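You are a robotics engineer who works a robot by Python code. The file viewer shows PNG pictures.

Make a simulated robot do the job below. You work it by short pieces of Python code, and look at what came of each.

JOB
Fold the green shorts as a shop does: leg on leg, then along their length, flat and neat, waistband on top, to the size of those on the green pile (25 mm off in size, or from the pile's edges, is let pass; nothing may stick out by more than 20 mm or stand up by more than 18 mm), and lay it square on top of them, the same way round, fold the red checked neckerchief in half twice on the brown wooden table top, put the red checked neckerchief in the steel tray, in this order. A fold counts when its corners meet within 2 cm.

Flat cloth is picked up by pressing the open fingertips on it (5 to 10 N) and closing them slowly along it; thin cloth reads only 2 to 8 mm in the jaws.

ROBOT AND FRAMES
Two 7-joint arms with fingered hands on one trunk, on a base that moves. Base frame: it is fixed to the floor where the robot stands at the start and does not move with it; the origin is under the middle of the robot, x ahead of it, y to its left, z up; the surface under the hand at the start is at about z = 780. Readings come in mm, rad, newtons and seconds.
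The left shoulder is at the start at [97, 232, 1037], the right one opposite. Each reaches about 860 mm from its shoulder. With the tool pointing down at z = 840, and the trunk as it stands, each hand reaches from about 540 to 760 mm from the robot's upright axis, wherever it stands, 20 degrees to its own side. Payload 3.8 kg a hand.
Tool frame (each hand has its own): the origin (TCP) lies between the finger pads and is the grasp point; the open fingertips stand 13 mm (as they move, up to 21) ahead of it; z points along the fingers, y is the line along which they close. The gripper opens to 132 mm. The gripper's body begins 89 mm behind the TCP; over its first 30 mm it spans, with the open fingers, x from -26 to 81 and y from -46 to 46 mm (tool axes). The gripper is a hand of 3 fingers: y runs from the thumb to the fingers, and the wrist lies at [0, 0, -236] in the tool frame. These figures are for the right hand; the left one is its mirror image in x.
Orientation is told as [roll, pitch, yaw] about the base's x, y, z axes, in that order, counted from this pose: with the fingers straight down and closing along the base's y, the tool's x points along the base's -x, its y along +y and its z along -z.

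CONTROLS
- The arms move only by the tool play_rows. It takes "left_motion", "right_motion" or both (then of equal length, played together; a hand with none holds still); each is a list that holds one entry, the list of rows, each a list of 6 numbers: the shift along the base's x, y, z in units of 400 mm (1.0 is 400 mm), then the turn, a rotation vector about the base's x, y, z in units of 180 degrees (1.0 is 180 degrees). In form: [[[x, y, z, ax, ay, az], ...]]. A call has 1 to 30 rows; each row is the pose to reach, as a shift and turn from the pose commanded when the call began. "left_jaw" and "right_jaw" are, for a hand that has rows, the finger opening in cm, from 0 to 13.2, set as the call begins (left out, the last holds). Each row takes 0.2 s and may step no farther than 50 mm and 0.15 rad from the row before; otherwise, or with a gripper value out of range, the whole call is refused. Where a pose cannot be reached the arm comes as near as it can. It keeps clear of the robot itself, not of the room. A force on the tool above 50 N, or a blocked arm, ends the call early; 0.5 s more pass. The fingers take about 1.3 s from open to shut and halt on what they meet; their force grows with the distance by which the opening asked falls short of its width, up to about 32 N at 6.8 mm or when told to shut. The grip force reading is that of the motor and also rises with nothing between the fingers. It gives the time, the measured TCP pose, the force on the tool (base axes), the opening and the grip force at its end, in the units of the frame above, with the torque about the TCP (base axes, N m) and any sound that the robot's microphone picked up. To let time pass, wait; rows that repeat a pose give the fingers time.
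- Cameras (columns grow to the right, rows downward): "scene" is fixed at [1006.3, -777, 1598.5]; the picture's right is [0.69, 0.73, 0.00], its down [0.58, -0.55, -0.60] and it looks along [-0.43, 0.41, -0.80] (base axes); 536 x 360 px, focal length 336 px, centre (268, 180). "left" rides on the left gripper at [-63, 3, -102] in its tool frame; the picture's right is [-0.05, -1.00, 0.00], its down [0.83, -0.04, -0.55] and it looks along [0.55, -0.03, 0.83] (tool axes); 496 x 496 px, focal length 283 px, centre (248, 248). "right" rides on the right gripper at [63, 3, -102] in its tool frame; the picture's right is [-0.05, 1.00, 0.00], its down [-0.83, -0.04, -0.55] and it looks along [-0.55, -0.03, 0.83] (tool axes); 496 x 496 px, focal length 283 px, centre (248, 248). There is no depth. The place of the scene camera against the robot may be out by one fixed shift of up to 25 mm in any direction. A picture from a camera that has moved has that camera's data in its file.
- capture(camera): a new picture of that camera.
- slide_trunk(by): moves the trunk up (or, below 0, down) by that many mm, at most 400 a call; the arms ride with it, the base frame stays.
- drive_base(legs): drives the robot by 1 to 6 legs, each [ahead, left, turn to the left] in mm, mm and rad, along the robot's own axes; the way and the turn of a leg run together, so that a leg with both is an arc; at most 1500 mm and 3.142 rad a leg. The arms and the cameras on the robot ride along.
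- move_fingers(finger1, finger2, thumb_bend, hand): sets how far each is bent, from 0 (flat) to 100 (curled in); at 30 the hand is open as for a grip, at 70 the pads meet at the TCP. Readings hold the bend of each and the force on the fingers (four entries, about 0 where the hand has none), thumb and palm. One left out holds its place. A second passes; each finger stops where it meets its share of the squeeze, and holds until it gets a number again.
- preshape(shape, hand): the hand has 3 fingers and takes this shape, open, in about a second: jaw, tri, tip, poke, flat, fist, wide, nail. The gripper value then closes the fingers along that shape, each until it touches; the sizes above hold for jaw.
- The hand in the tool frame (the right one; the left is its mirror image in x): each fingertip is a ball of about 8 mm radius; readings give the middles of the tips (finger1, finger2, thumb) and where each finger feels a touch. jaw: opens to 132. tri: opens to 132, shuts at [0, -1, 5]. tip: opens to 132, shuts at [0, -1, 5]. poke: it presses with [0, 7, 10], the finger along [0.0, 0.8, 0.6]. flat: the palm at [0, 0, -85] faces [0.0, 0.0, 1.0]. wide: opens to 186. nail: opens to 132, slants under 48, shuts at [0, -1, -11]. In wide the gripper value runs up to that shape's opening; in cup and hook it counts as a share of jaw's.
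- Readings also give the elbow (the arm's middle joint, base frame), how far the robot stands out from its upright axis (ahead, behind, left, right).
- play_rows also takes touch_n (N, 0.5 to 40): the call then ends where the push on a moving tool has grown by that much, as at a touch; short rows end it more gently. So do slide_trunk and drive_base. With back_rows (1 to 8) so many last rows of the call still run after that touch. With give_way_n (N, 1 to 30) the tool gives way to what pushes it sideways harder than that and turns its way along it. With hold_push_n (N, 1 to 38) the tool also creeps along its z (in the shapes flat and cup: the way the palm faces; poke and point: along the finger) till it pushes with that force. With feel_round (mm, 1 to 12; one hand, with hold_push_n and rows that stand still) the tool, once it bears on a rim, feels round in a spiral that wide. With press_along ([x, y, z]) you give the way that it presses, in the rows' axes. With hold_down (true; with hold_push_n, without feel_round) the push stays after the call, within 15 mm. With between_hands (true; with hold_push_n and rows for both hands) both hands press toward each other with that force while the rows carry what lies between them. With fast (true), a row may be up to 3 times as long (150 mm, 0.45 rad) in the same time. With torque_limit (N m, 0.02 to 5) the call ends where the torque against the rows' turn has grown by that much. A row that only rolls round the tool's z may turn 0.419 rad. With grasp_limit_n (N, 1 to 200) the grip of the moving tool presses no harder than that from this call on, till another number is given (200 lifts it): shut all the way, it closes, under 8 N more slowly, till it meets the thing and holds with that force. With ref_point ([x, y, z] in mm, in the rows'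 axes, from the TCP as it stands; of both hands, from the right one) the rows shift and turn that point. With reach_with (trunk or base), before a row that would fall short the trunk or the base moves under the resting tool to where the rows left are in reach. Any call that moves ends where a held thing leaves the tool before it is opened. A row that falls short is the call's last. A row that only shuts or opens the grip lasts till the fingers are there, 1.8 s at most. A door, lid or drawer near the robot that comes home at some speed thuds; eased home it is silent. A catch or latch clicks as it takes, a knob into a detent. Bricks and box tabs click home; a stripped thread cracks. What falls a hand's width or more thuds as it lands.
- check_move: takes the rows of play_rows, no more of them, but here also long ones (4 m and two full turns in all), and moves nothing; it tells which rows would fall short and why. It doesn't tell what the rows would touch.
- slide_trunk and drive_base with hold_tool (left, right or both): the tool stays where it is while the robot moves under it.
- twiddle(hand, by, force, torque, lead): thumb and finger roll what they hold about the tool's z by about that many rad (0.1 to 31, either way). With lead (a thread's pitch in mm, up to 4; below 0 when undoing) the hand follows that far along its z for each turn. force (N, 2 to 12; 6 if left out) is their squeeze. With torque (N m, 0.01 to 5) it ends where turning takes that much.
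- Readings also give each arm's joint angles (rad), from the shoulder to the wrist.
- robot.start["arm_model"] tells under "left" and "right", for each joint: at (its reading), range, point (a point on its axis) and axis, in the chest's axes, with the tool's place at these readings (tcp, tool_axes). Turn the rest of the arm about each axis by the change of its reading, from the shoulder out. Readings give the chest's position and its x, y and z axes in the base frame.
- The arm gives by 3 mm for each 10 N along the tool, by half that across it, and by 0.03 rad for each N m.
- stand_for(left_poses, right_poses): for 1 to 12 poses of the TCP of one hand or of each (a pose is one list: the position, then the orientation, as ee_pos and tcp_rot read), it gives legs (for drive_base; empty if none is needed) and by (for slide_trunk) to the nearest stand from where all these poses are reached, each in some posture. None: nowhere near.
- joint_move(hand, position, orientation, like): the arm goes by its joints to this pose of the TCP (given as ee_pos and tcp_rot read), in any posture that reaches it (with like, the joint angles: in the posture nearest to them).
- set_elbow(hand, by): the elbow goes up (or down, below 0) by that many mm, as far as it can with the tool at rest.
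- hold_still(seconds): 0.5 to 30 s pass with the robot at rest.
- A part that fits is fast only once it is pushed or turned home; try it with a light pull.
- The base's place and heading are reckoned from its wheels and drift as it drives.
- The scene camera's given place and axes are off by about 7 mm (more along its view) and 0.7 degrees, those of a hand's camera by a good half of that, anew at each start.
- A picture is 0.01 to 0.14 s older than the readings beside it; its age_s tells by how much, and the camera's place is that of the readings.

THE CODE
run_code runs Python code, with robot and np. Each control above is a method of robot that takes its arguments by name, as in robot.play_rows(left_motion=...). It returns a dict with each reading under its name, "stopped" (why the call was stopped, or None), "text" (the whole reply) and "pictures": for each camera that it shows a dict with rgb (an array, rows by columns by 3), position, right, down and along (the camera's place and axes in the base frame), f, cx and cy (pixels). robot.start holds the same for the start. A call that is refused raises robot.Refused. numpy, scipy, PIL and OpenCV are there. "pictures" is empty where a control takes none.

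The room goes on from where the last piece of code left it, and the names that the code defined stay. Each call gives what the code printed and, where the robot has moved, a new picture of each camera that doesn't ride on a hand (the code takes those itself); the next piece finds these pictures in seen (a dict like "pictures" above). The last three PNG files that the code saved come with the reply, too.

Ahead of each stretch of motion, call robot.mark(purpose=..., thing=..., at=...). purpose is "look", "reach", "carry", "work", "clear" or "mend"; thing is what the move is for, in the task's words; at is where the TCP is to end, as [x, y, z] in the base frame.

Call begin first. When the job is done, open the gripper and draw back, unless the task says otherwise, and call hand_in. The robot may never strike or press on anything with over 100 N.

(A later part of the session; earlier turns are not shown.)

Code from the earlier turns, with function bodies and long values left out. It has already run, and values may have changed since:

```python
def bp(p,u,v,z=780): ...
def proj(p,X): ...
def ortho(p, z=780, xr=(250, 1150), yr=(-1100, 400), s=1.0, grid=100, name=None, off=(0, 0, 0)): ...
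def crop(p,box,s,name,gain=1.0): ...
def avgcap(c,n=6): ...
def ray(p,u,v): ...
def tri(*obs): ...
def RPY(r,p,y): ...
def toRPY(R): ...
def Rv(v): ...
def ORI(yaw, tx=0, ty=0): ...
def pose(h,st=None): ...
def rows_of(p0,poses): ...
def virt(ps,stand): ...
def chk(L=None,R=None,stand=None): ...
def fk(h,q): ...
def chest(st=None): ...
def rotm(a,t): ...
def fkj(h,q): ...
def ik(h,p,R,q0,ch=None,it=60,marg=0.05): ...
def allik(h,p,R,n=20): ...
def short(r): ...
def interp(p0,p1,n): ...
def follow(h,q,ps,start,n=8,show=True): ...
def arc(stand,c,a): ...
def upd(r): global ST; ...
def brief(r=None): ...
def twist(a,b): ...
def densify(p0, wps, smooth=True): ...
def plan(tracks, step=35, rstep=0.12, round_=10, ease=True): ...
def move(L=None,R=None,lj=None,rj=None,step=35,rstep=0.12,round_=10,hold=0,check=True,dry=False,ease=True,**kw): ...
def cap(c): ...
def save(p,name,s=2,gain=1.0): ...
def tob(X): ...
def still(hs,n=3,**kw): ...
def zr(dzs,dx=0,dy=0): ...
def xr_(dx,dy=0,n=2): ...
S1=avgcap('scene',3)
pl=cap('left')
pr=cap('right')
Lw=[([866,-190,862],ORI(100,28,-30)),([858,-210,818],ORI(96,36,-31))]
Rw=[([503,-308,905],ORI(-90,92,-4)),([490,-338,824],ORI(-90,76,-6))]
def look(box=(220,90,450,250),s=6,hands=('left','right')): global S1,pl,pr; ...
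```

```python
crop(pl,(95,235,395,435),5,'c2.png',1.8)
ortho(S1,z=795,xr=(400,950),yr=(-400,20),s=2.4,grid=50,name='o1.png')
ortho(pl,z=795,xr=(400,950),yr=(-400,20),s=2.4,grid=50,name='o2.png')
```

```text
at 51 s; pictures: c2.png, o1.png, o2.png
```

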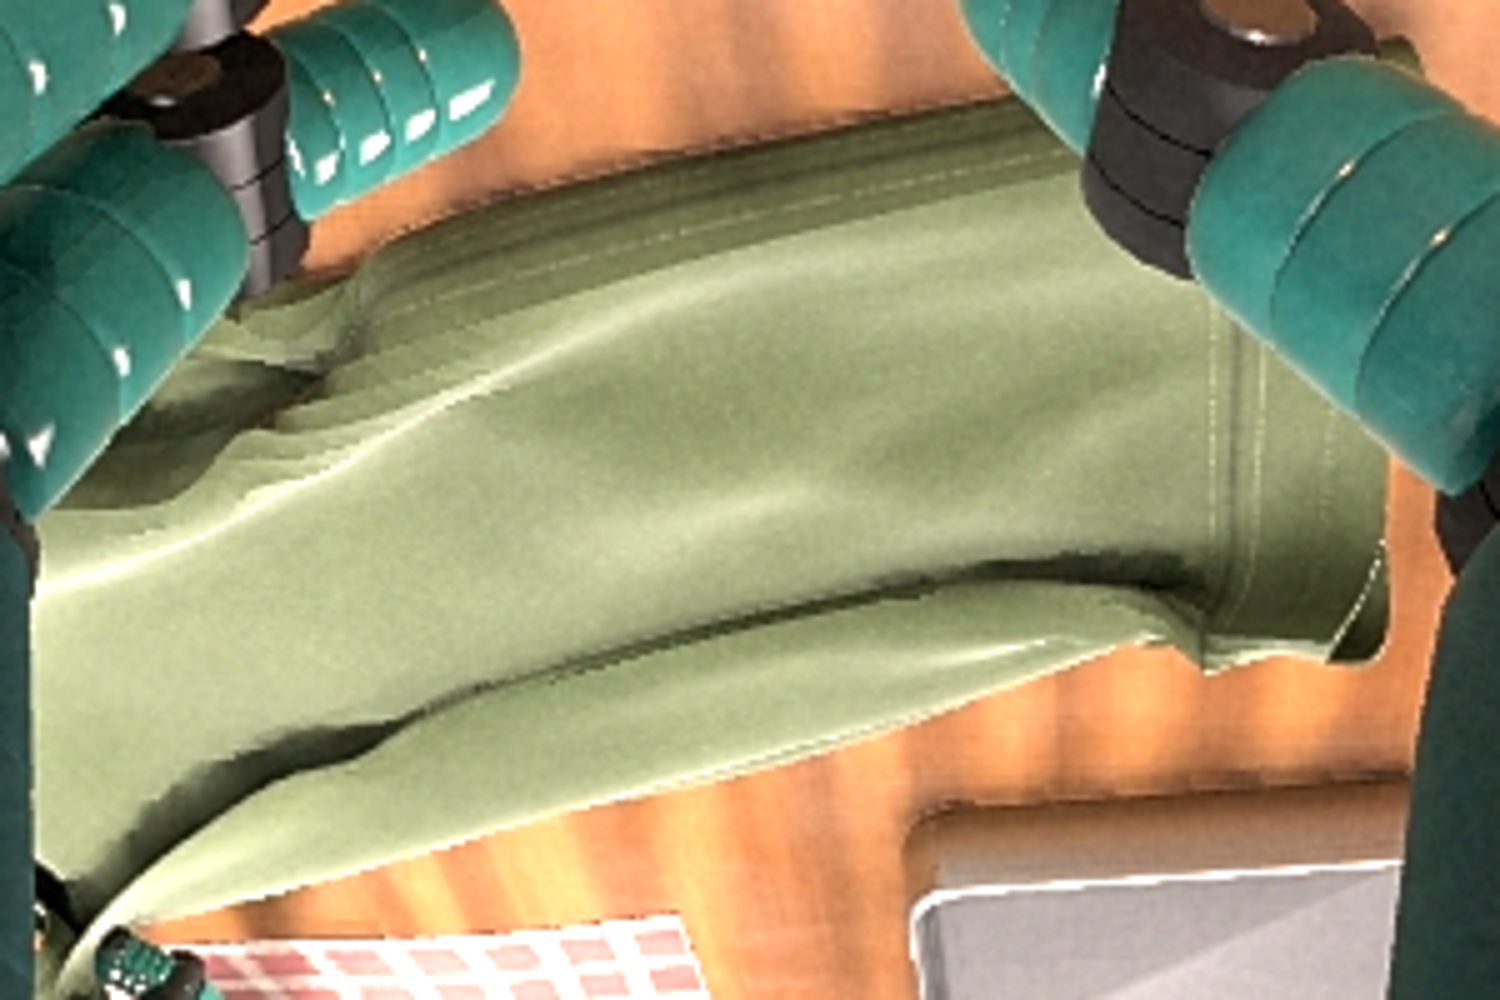

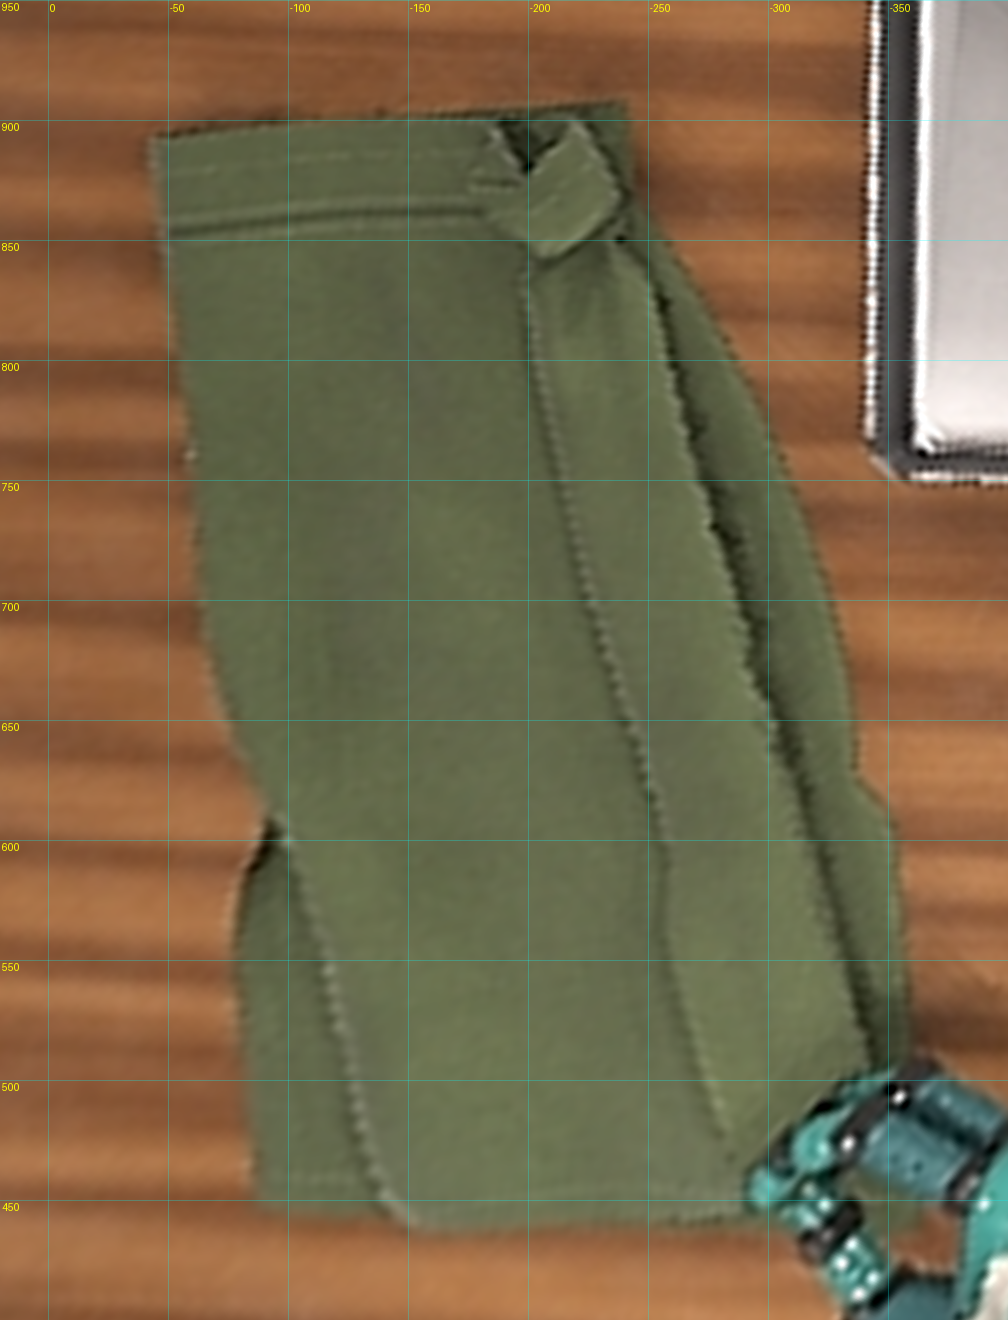

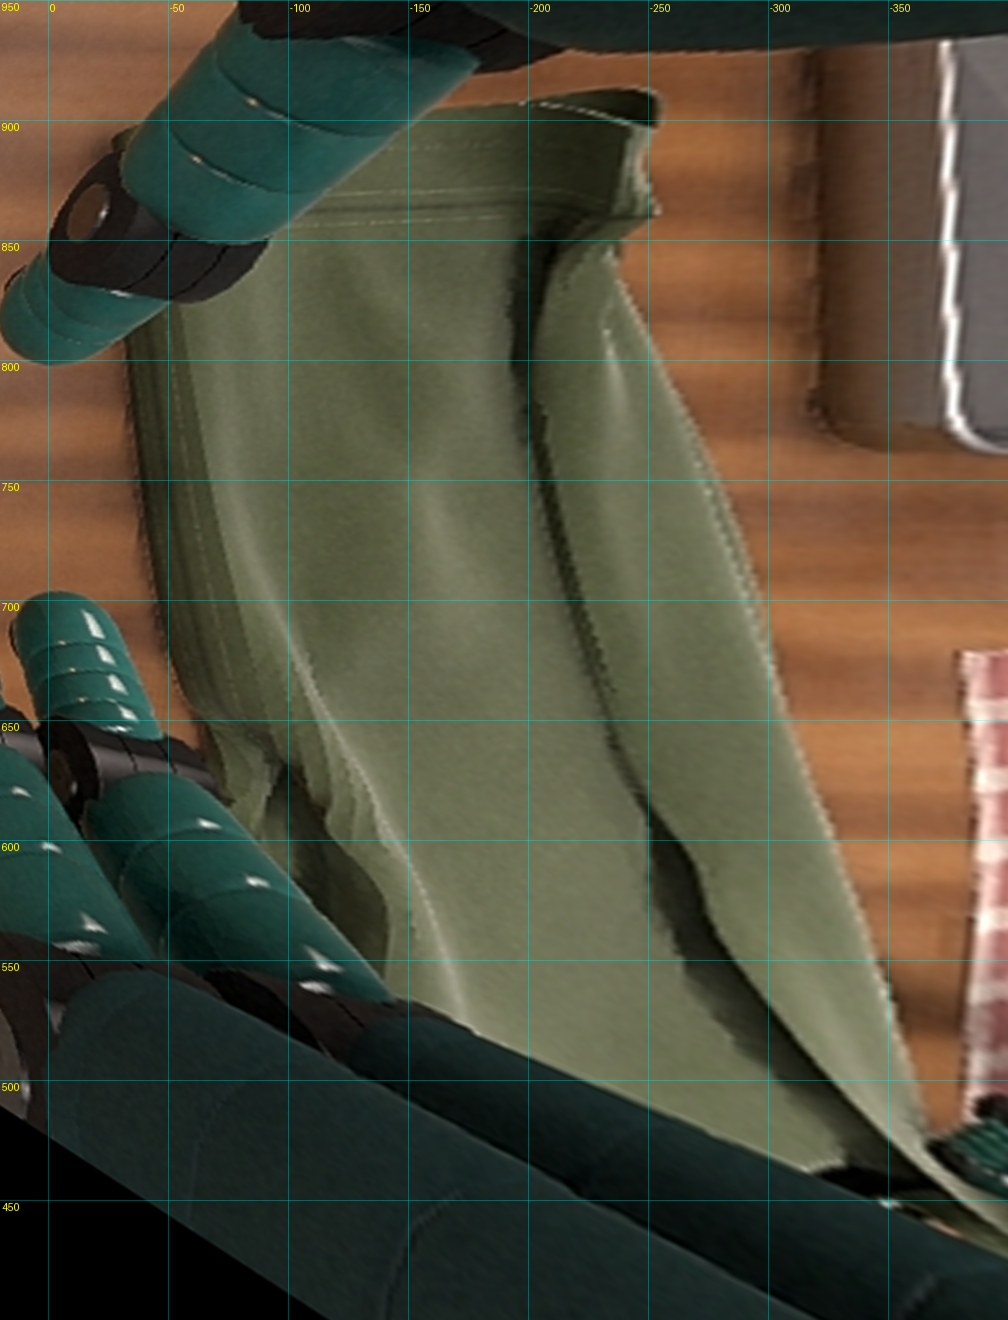

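```python
robot.mark(purpose='mend',thing='green shorts',at=[545,-110,1040])
r=move(R=[([500,-285,905],ORI(-90,85,-4)),([525,-190,1000],ORI(-90,92,0)),([545,-110,1040],ORI(-90,92,0))],step=25,rstep=0.1)
look(box=(220,50,450,240))
```

```text
stopped: None | t 54.8 []
left [769.7, 89.9, 949.2] [ 0.1 -0.1 80. ] F [2.3, -3.3, 3.5] open 36.3 gf 0.1 ff [0.0, 0.0, 0.0, 0.1, 0.0, 0.0] q [ 2.19  1.91 -1.46  1.42 -1.34  1.78  0.55]
right [544.9, -110.1, 1040.0] [175.8  88.2  85.6] F [-2.0, -1.3, -0.7] open 9.2 gf 31.6 ff [0.0, 0.0, 0.0, 0.1, 0.0, 0.0] q [ 1.82  0.13 -0.6   1.03  2.33 -1.3   0.4 ]
base [58.3, -38.8, -0.709] chest [97.4, -74.7, 1025.3]
at 56 s; pictures: scene, c1.png, l.png, r.png
```

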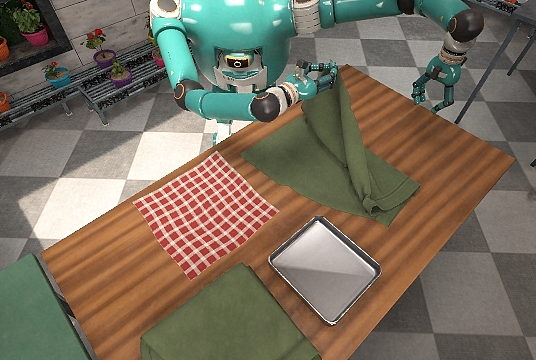

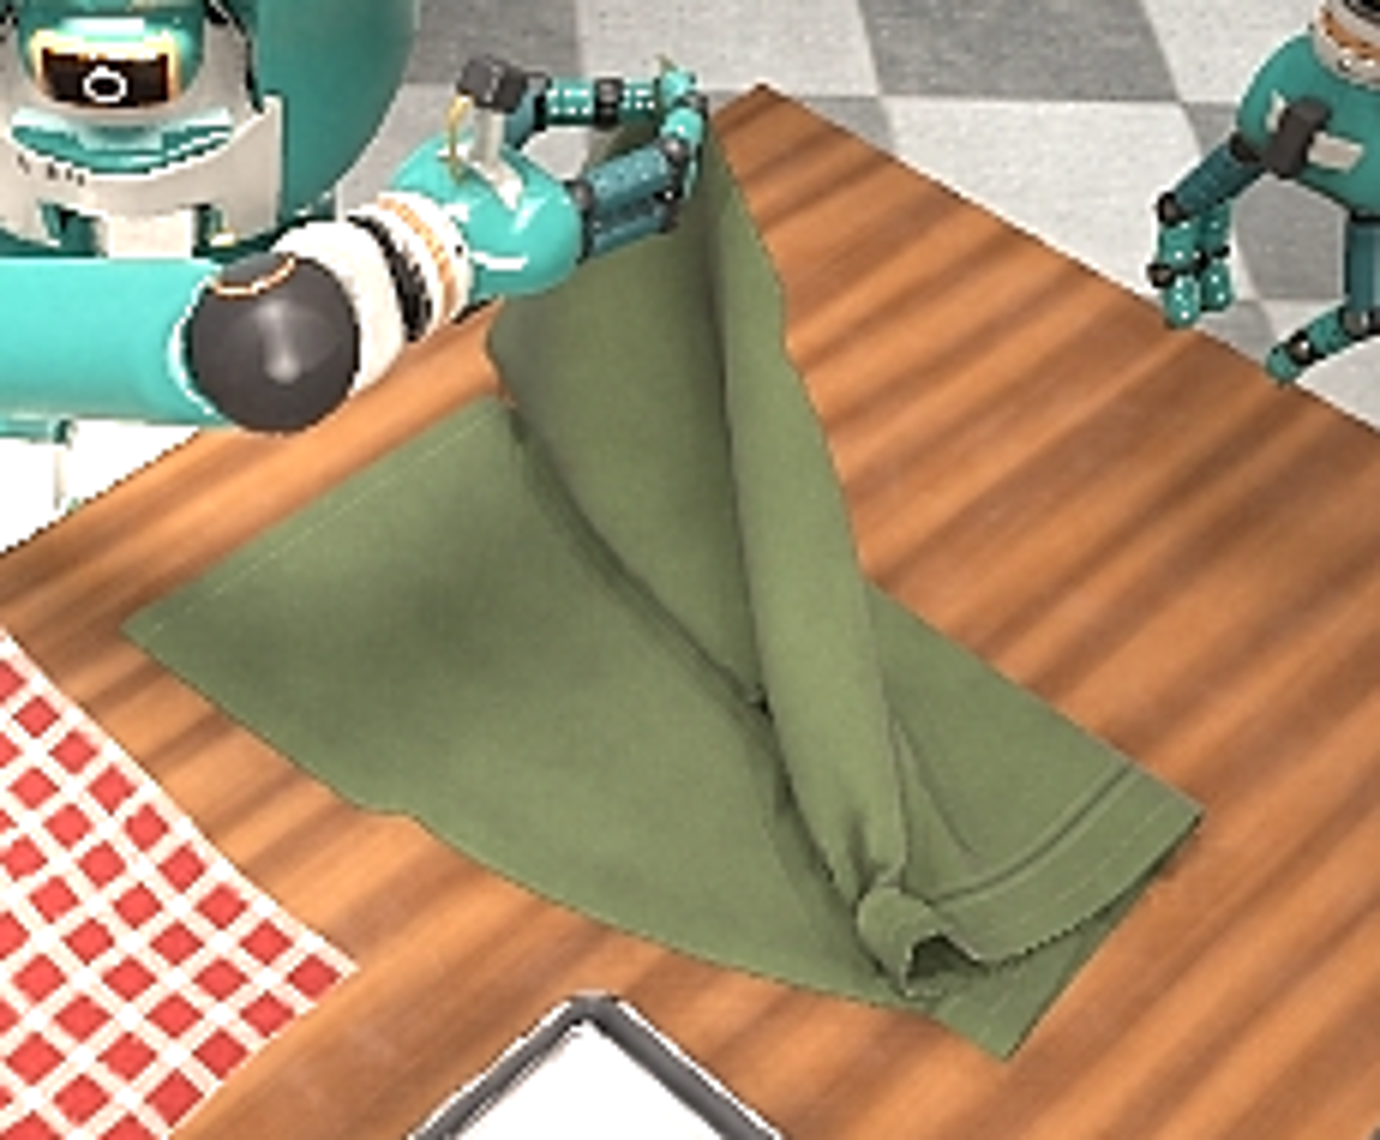

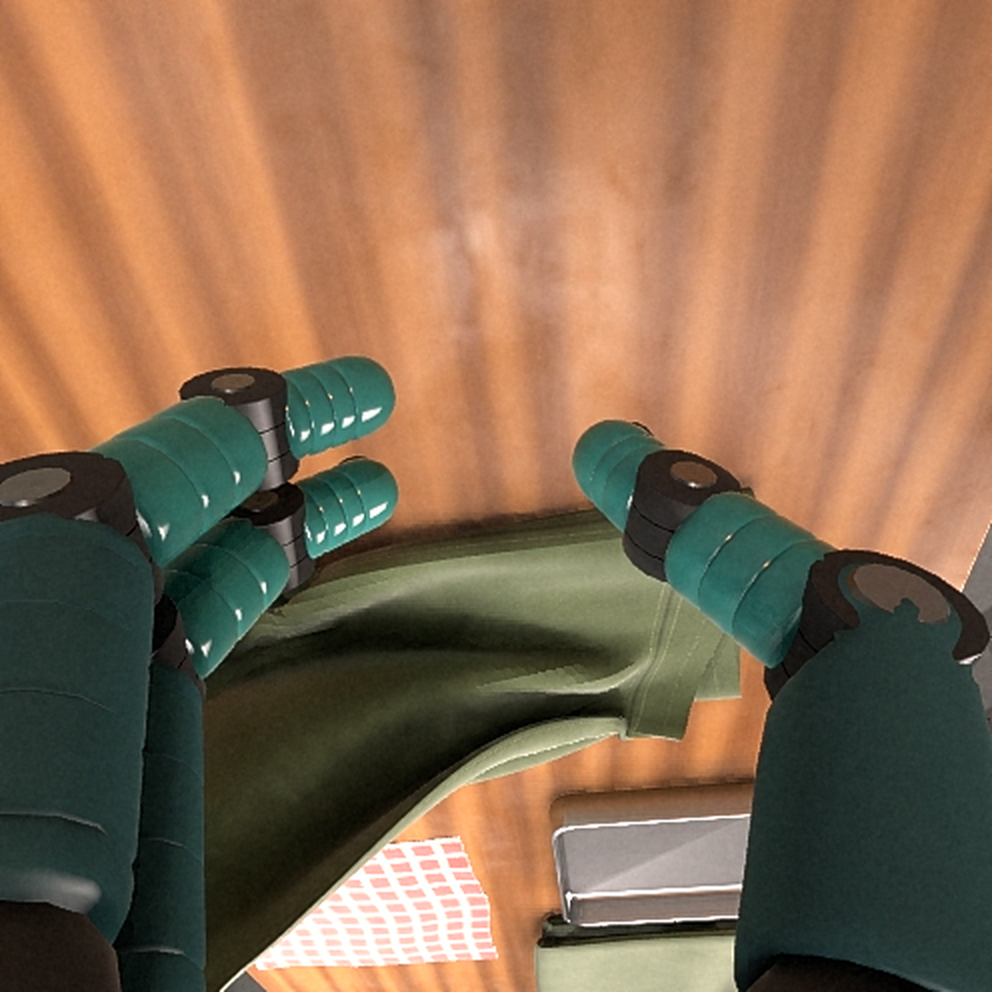

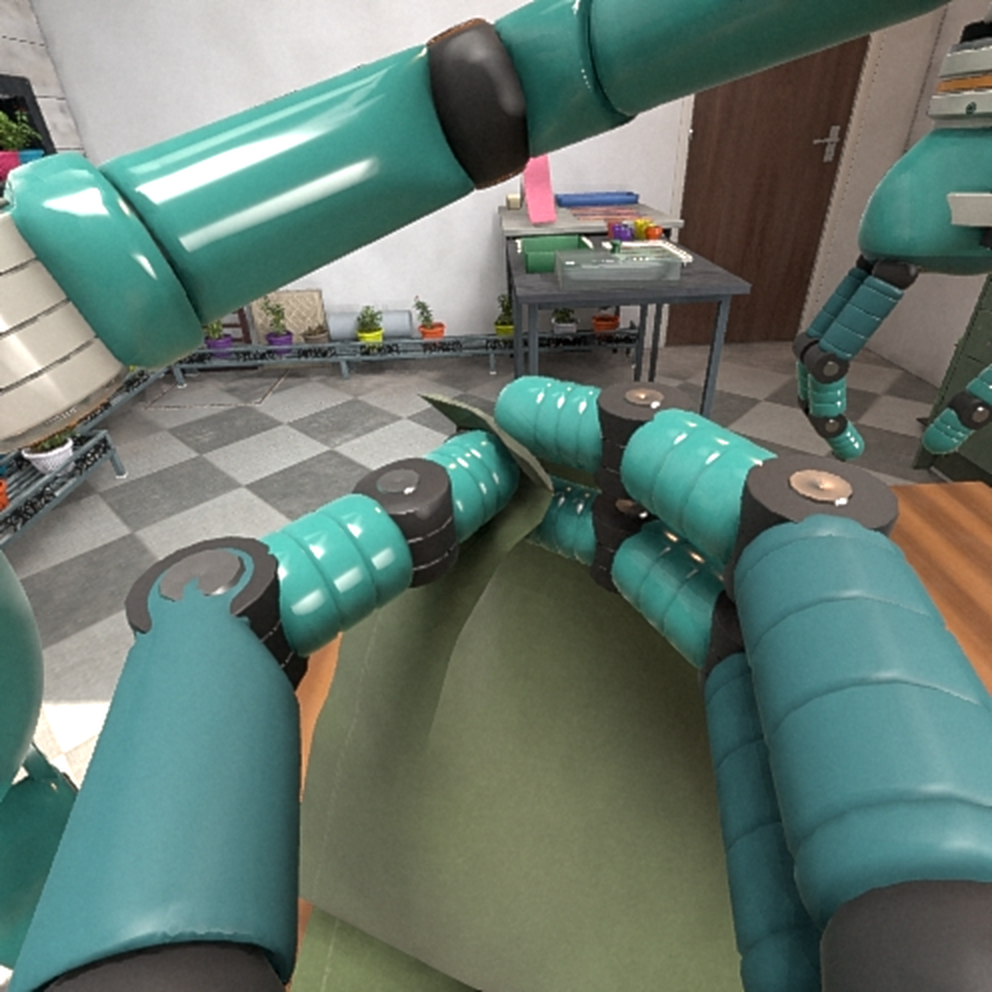

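```python
crop(S1,(350,175,425,235),16,'c1.png',1.7)
crop(pl,(270,300,390,390),10,'c2.png',1.9)
print('apex far',tri((S1,377.5,205.8),(pl,342,369.5)))
print('apex near',tri((S1,368,198),(pl,312,368)))
print('low corner',tri((S1,220+1005/6,50+1058/6),(pl,370,348.5)))
```

```text
apex far (array([ 857.8, -219. ,  818.5]), [4.8, 4.8])
apex near (array([ 820.4, -215.3,  815. ]), [1.6, 1.6])
low corner (array([ 909. , -227.6,  782.2]), [4.9, 4.9])
at 56 s; pictures: c1.png, c2.png
```

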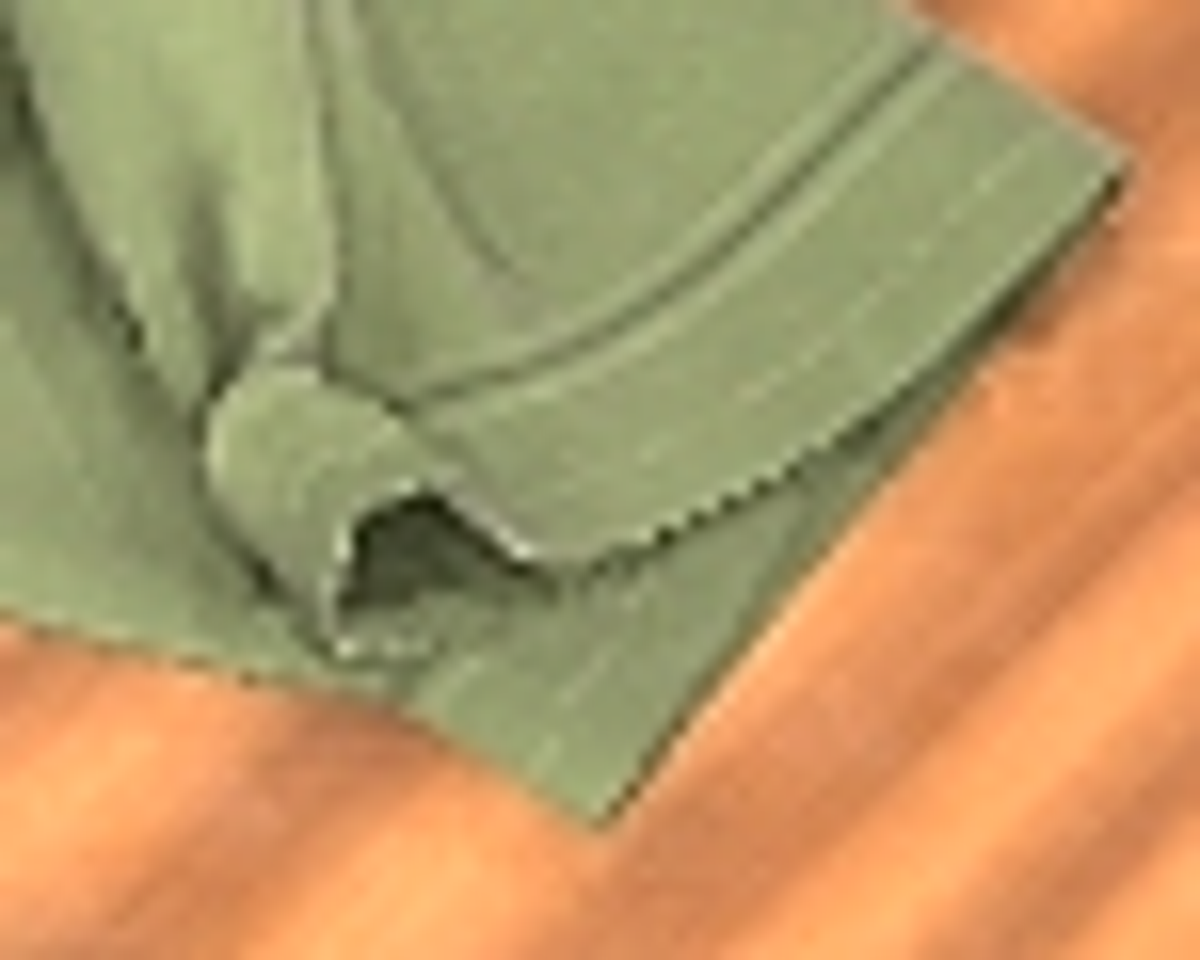

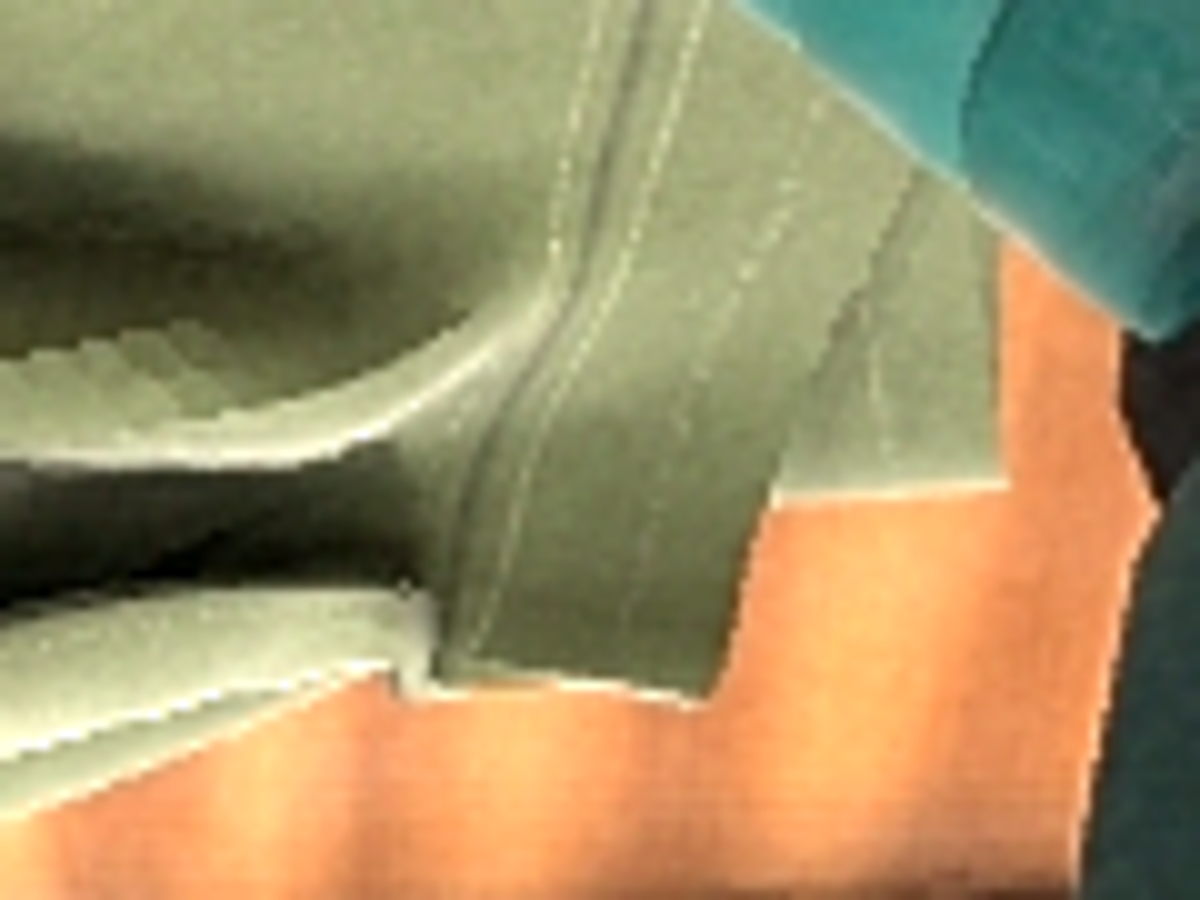

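```python
robot.mark(purpose='mend',thing='green shorts',at=[492,-275,850])
r=move(R=[([515,-185,945],ORI(-90,98,0)),([492,-275,850],ORI(-90,86,-4))],step=20,rstep=0.1)
look(box=(220,90,450,240))
ortho(S1,z=795,xr=(400,950),yr=(-400,20),s=2,grid=50,name='l.png')
```

```text
stopped: None | t 58.9 []
left [769.8, 90.0, 949.3] [ 0.1 -0.1 80. ] F [2.2, -3.4, 3.4] open 36.3 gf 0.1 ff [0.0, 0.0, 0.1, 0.1, 0.0, 0.0] q [ 2.19  1.91 -1.46  1.42 -1.34  1.78  0.55]
right [491.5, -274.7, 849.8] [ 34.5  85.4 -58.1] F [-2.0, -0.9, 0.0] open 9.2 gf 32.0 ff [0.0, 0.0, 0.0, 0.0, 0.0, 0.0] q [ 1.5   0.37 -0.59  0.99  2.26 -1.6   0.05]
base [58.3, -38.8, -0.709] chest [97.5, -74.6, 1024.8]
at 59 s; pictures: scene, c1.png, r.png, l.png
```

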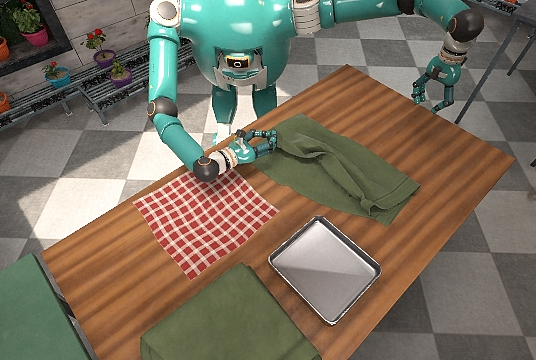

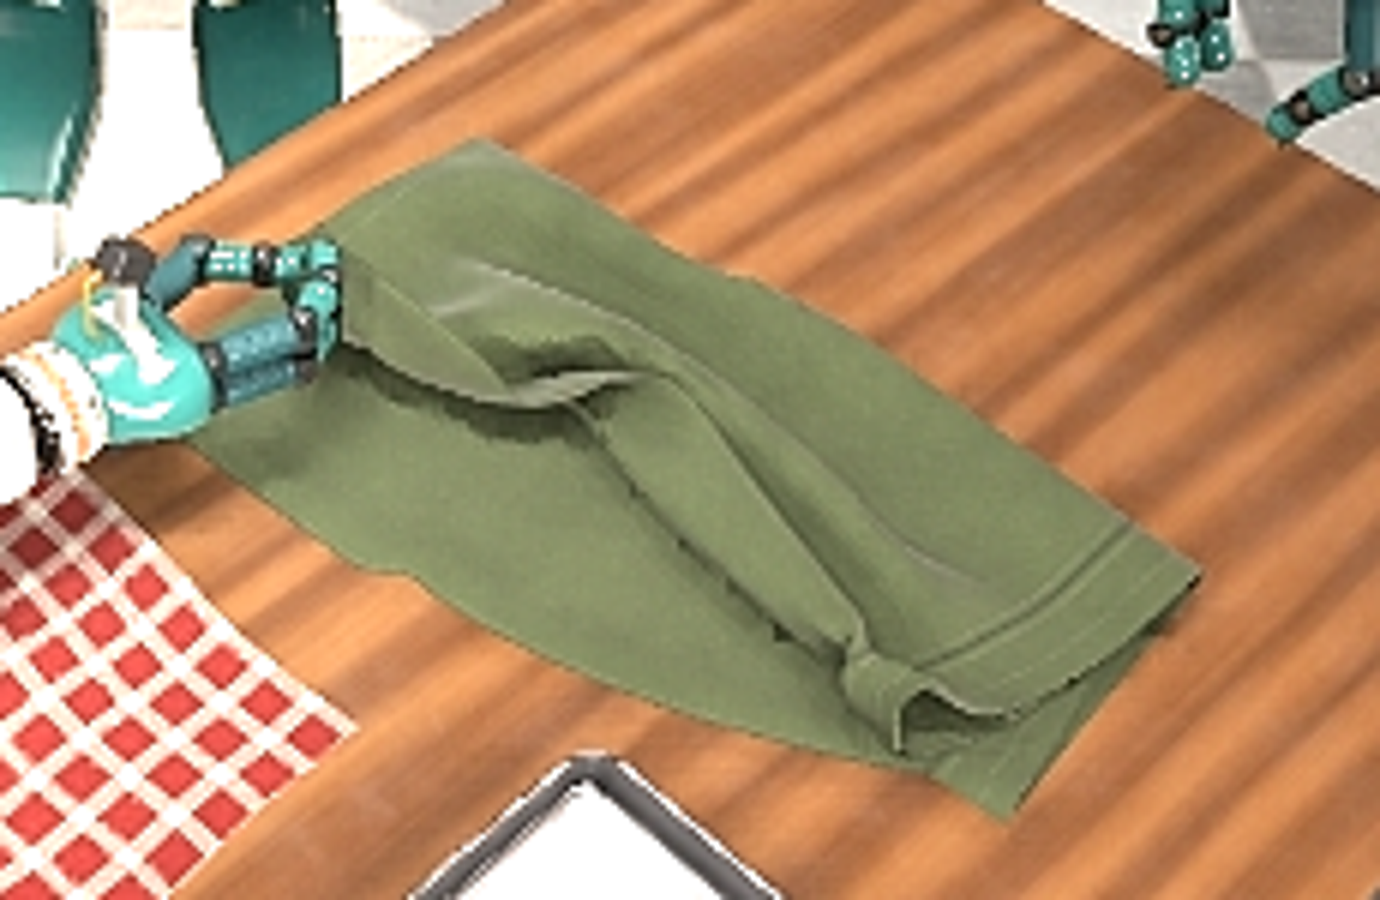

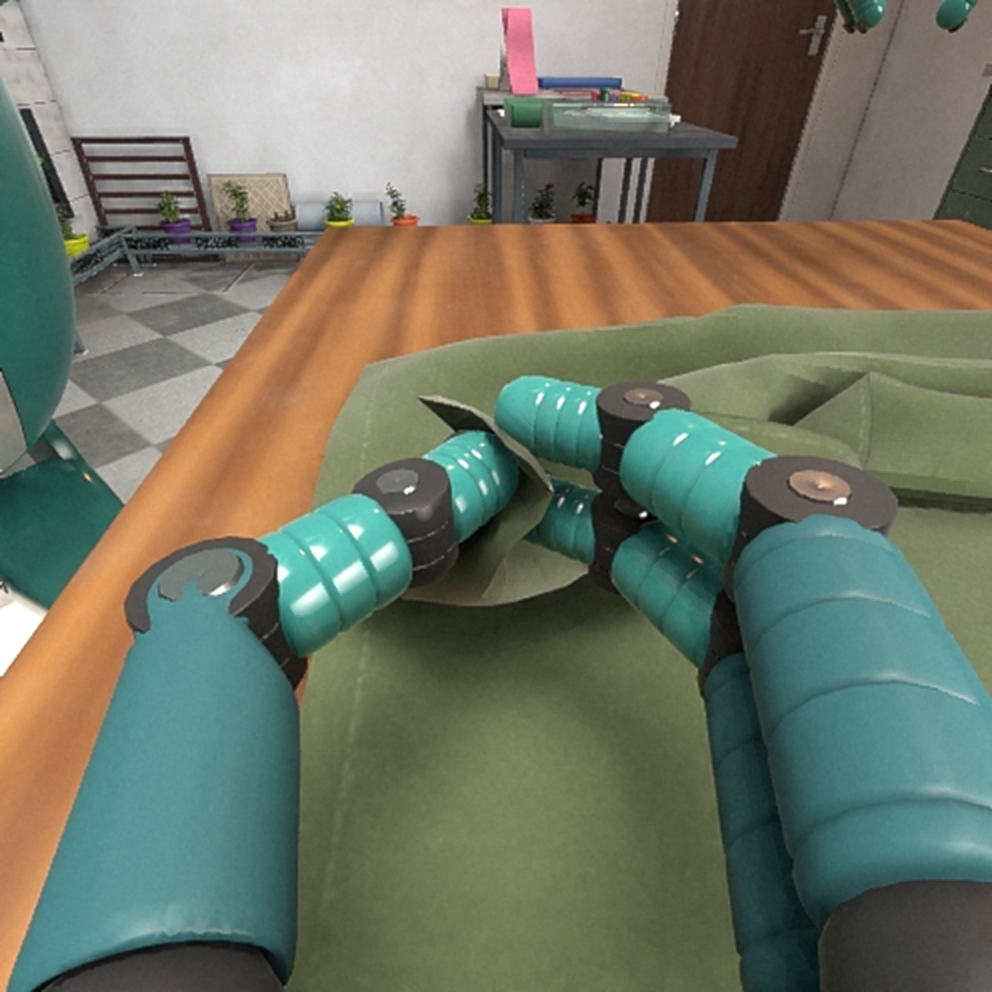

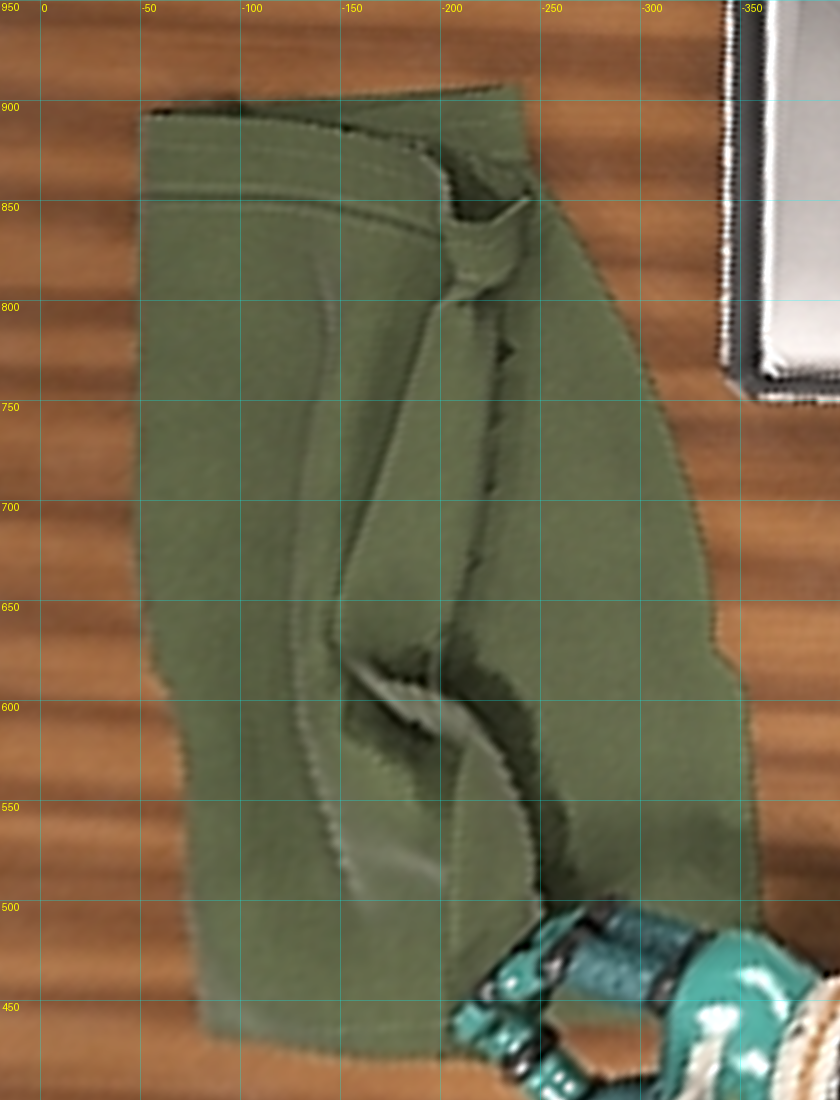

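```python
robot.mark(purpose='mend',thing='green shorts',at=[720,-150,900])
r=move(L=[([745,-30,935],ORI(45,0,-5)),([720,-150,900],ORI(5,0,-10))],lj=5.0,step=35)
look(box=(260,110,450,240),s=7)
```

```text
stopped: None | t 62.1 []
left [719.8, -150.7, 899.9] [-0.8 -9.7  5.2] F [0.9, -1.4, 1.3] open 49.9 gf 0.0 ff [0.0, 0.0, 0.0, 0.1, 0.1, 0.0] q [ 2.22  1.48 -1.52  1.65 -1.46  1.55 -0.12]
right [491.6, -274.4, 850.0] [ 34.1  85.5 -58.4] F [-1.9, -0.9, -0.1] open 9.2 gf 31.8 ff [0.0, 0.1, 0.0, 0.0, 0.0, 0.0] q [ 1.5   0.37 -0.59  0.98  2.26 -1.6   0.05]
base [58.4, -38.8, -0.709] chest [97.4, -74.6, 1026.1]
at 62 s; pictures: scene, c1.png, l.png, r.png
```

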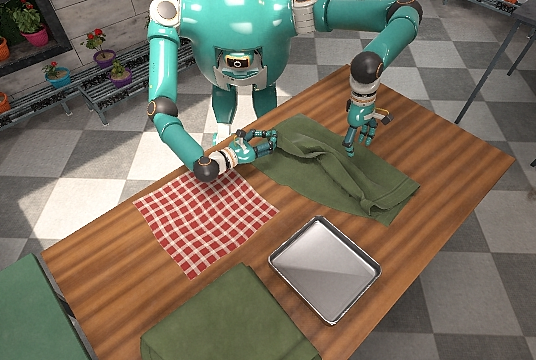

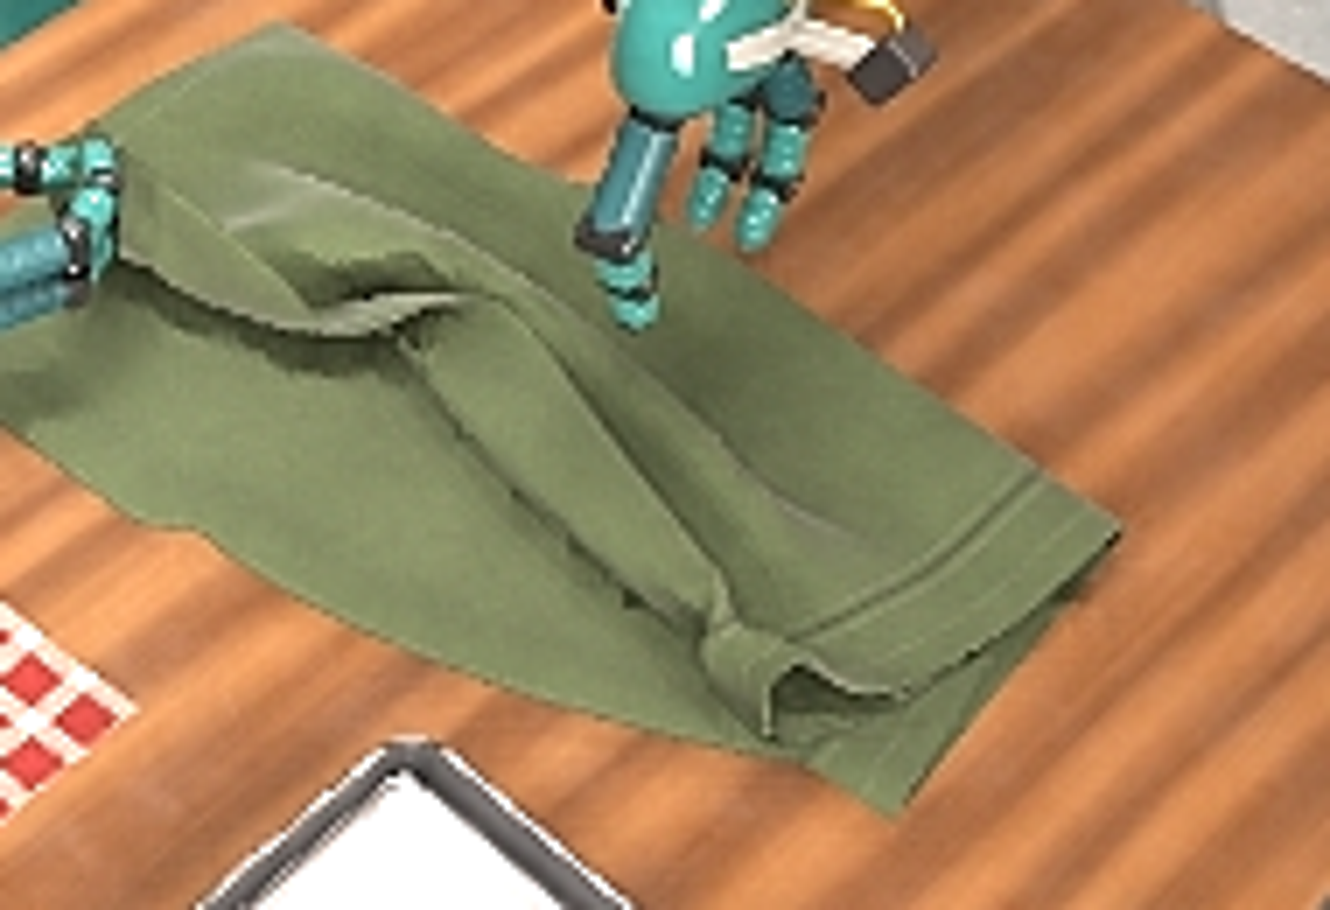

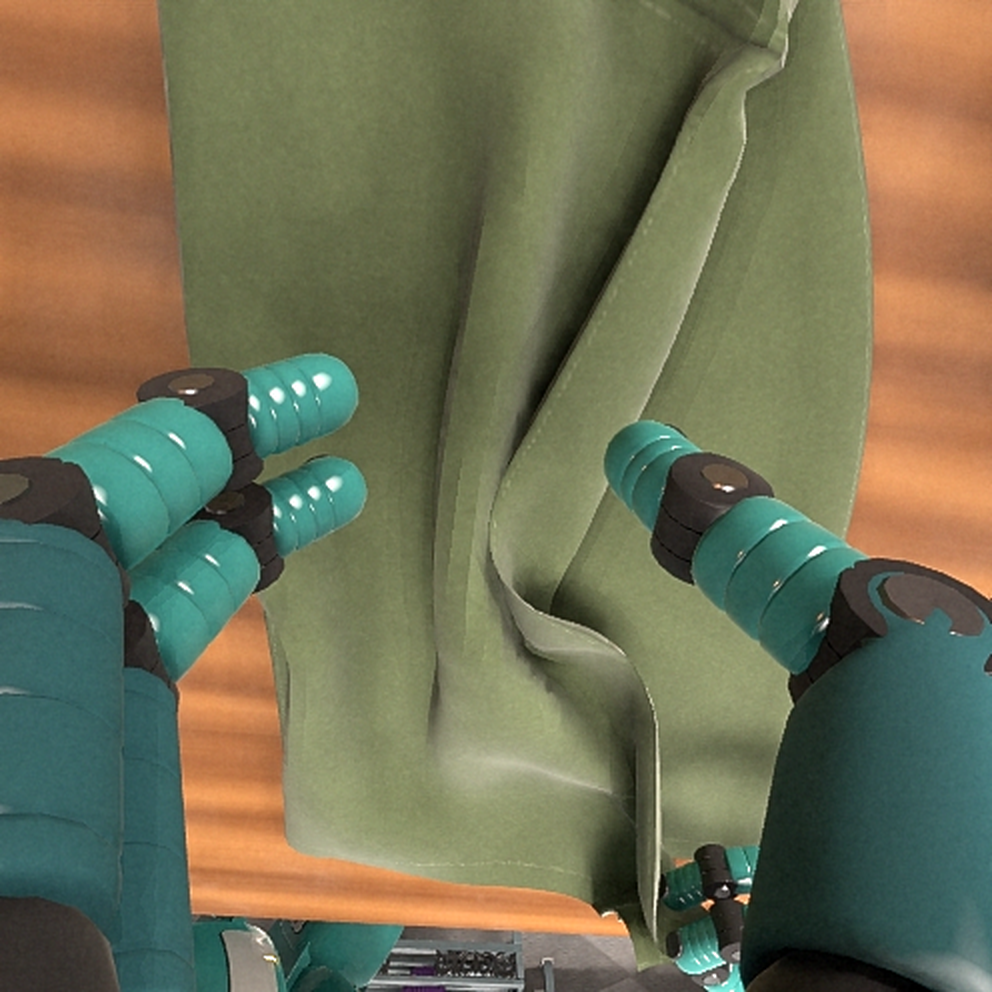

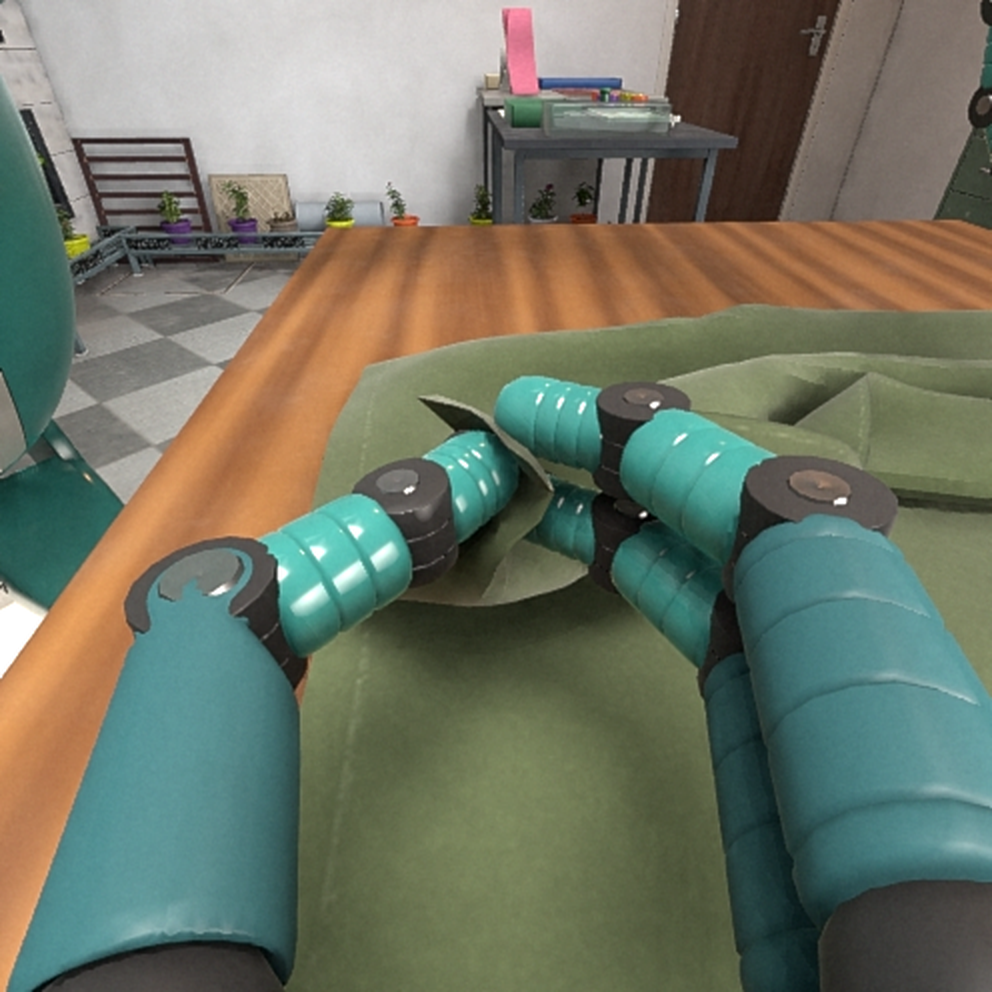

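```python
def curve3d(pa,ca,pb,cb,zr=(778,900)):
    cb=np.array(cb,float); t=np.linspace(0,len(cb)-1,400)
    CB=np.stack([np.interp(t,np.arange(len(cb)),cb[:,k]) for k in range(2)],1)
    out=[]
    for u,v in ca:
        zs=np.arange(zr[0],zr[1],0.5); X=np.array([bp(pa,u,v,z) for z in zs]); uv,_=proj(pb,X)
        d=np.linalg.norm(uv[:,None]-CB[None],axis=2).min(1); i=d.argmin(); out.append((X[i].round(),round(d[i],2)))
    return out
eL=np.array([(712,68),(660,185),(600,300),(550,390),(510,465),(492,510),(495,560),(515,597),(560,617),(610,640),(640,680),(655,740)])/2
eS=np.array([(720,575),(660,495),(600,420),(550,345),(510,305),(470,295),(400,305),(340,325),(305,310),(240,240),(165,185)])/7+[260,110]
for o in curve3d(pl,eL,S1,eS): print(o)
print('peak',tri((pl,247,275),(pr,434,188)))
print('fold side')
fL=np.array([(745,130),(700,275),(640,420),(590,530),(555,600)])/2
fS=np.array([(705,640),(620,585),(540,515),(470,440),(405,350)])/7+[260,110]
for o in curve3d(pl,fL,S1,fS): print(o)
print('ridge')
rL=np.array([(485,180),(455,350),(440,500),(435,700)])/2
rS=np.array([(860,535),(760,475),(680,395),(560,290),(450,235),(290,165)])/7+[260,110]
for o in curve3d(pl,rL,S1,rS): print(o)
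print('low corner L',tri((S1,260+900/7,110+815/7),(pl,400,-30)))
ortho(pl,z=784,xr=(400,950),yr=(-400,20),s=2,grid=50,name='o1.png')
```

```text
(array([ 817., -200.,  818.]), np.float64(8.37))
(array([ 789., -198.,  800.]), np.float64(0.1))
(array([ 751., -186.,  802.]), np.float64(0.16))
(array([ 717., -174.,  800.]), np.float64(0.05))
(array([ 686., -163.,  802.]), np.float64(0.08))
(array([ 668., -159.,  807.]), np.float64(0.08))
(array([ 650., -162.,  816.]), np.float64(0.07))
(array([ 638., -172.,  823.]), np.float64(0.05))
(array([ 644., -187.,  840.]), np.float64(0.04))
(array([ 647., -201.,  856.]), np.float64(0.02))
(array([ 605., -230.,  825.]), np.float64(0.07))
(array([ 582., -240.,  835.]), np.float64(0.1))
peak (array([ 653.1, -161.1,  813.9]), [0.4, 0.4])
fold side
(array([ 809., -223.,  794.]), np.float64(1.13))
(array([ 764., -224.,  786.]), np.float64(0.07))
(array([ 706., -216.,  784.]), np.float64(0.06))
(array([ 654., -205.,  786.]), np.float64(0.02))
(array([ 618., -196.,  790.]), np.float64(0.17))
ridge
(array([ 783., -141.,  796.]), np.float64(0.05))
(array([ 727., -137.,  802.]), np.float64(0.09))
(array([ 672., -138.,  813.]), np.float64(0.12))
(array([ 562., -146.,  803.]), np.float64(0.07))
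low corner L (array([ 888.2, -227.6,  765.5]), [19.4, 19.4])
at 62 s; pictures: o1.png
```

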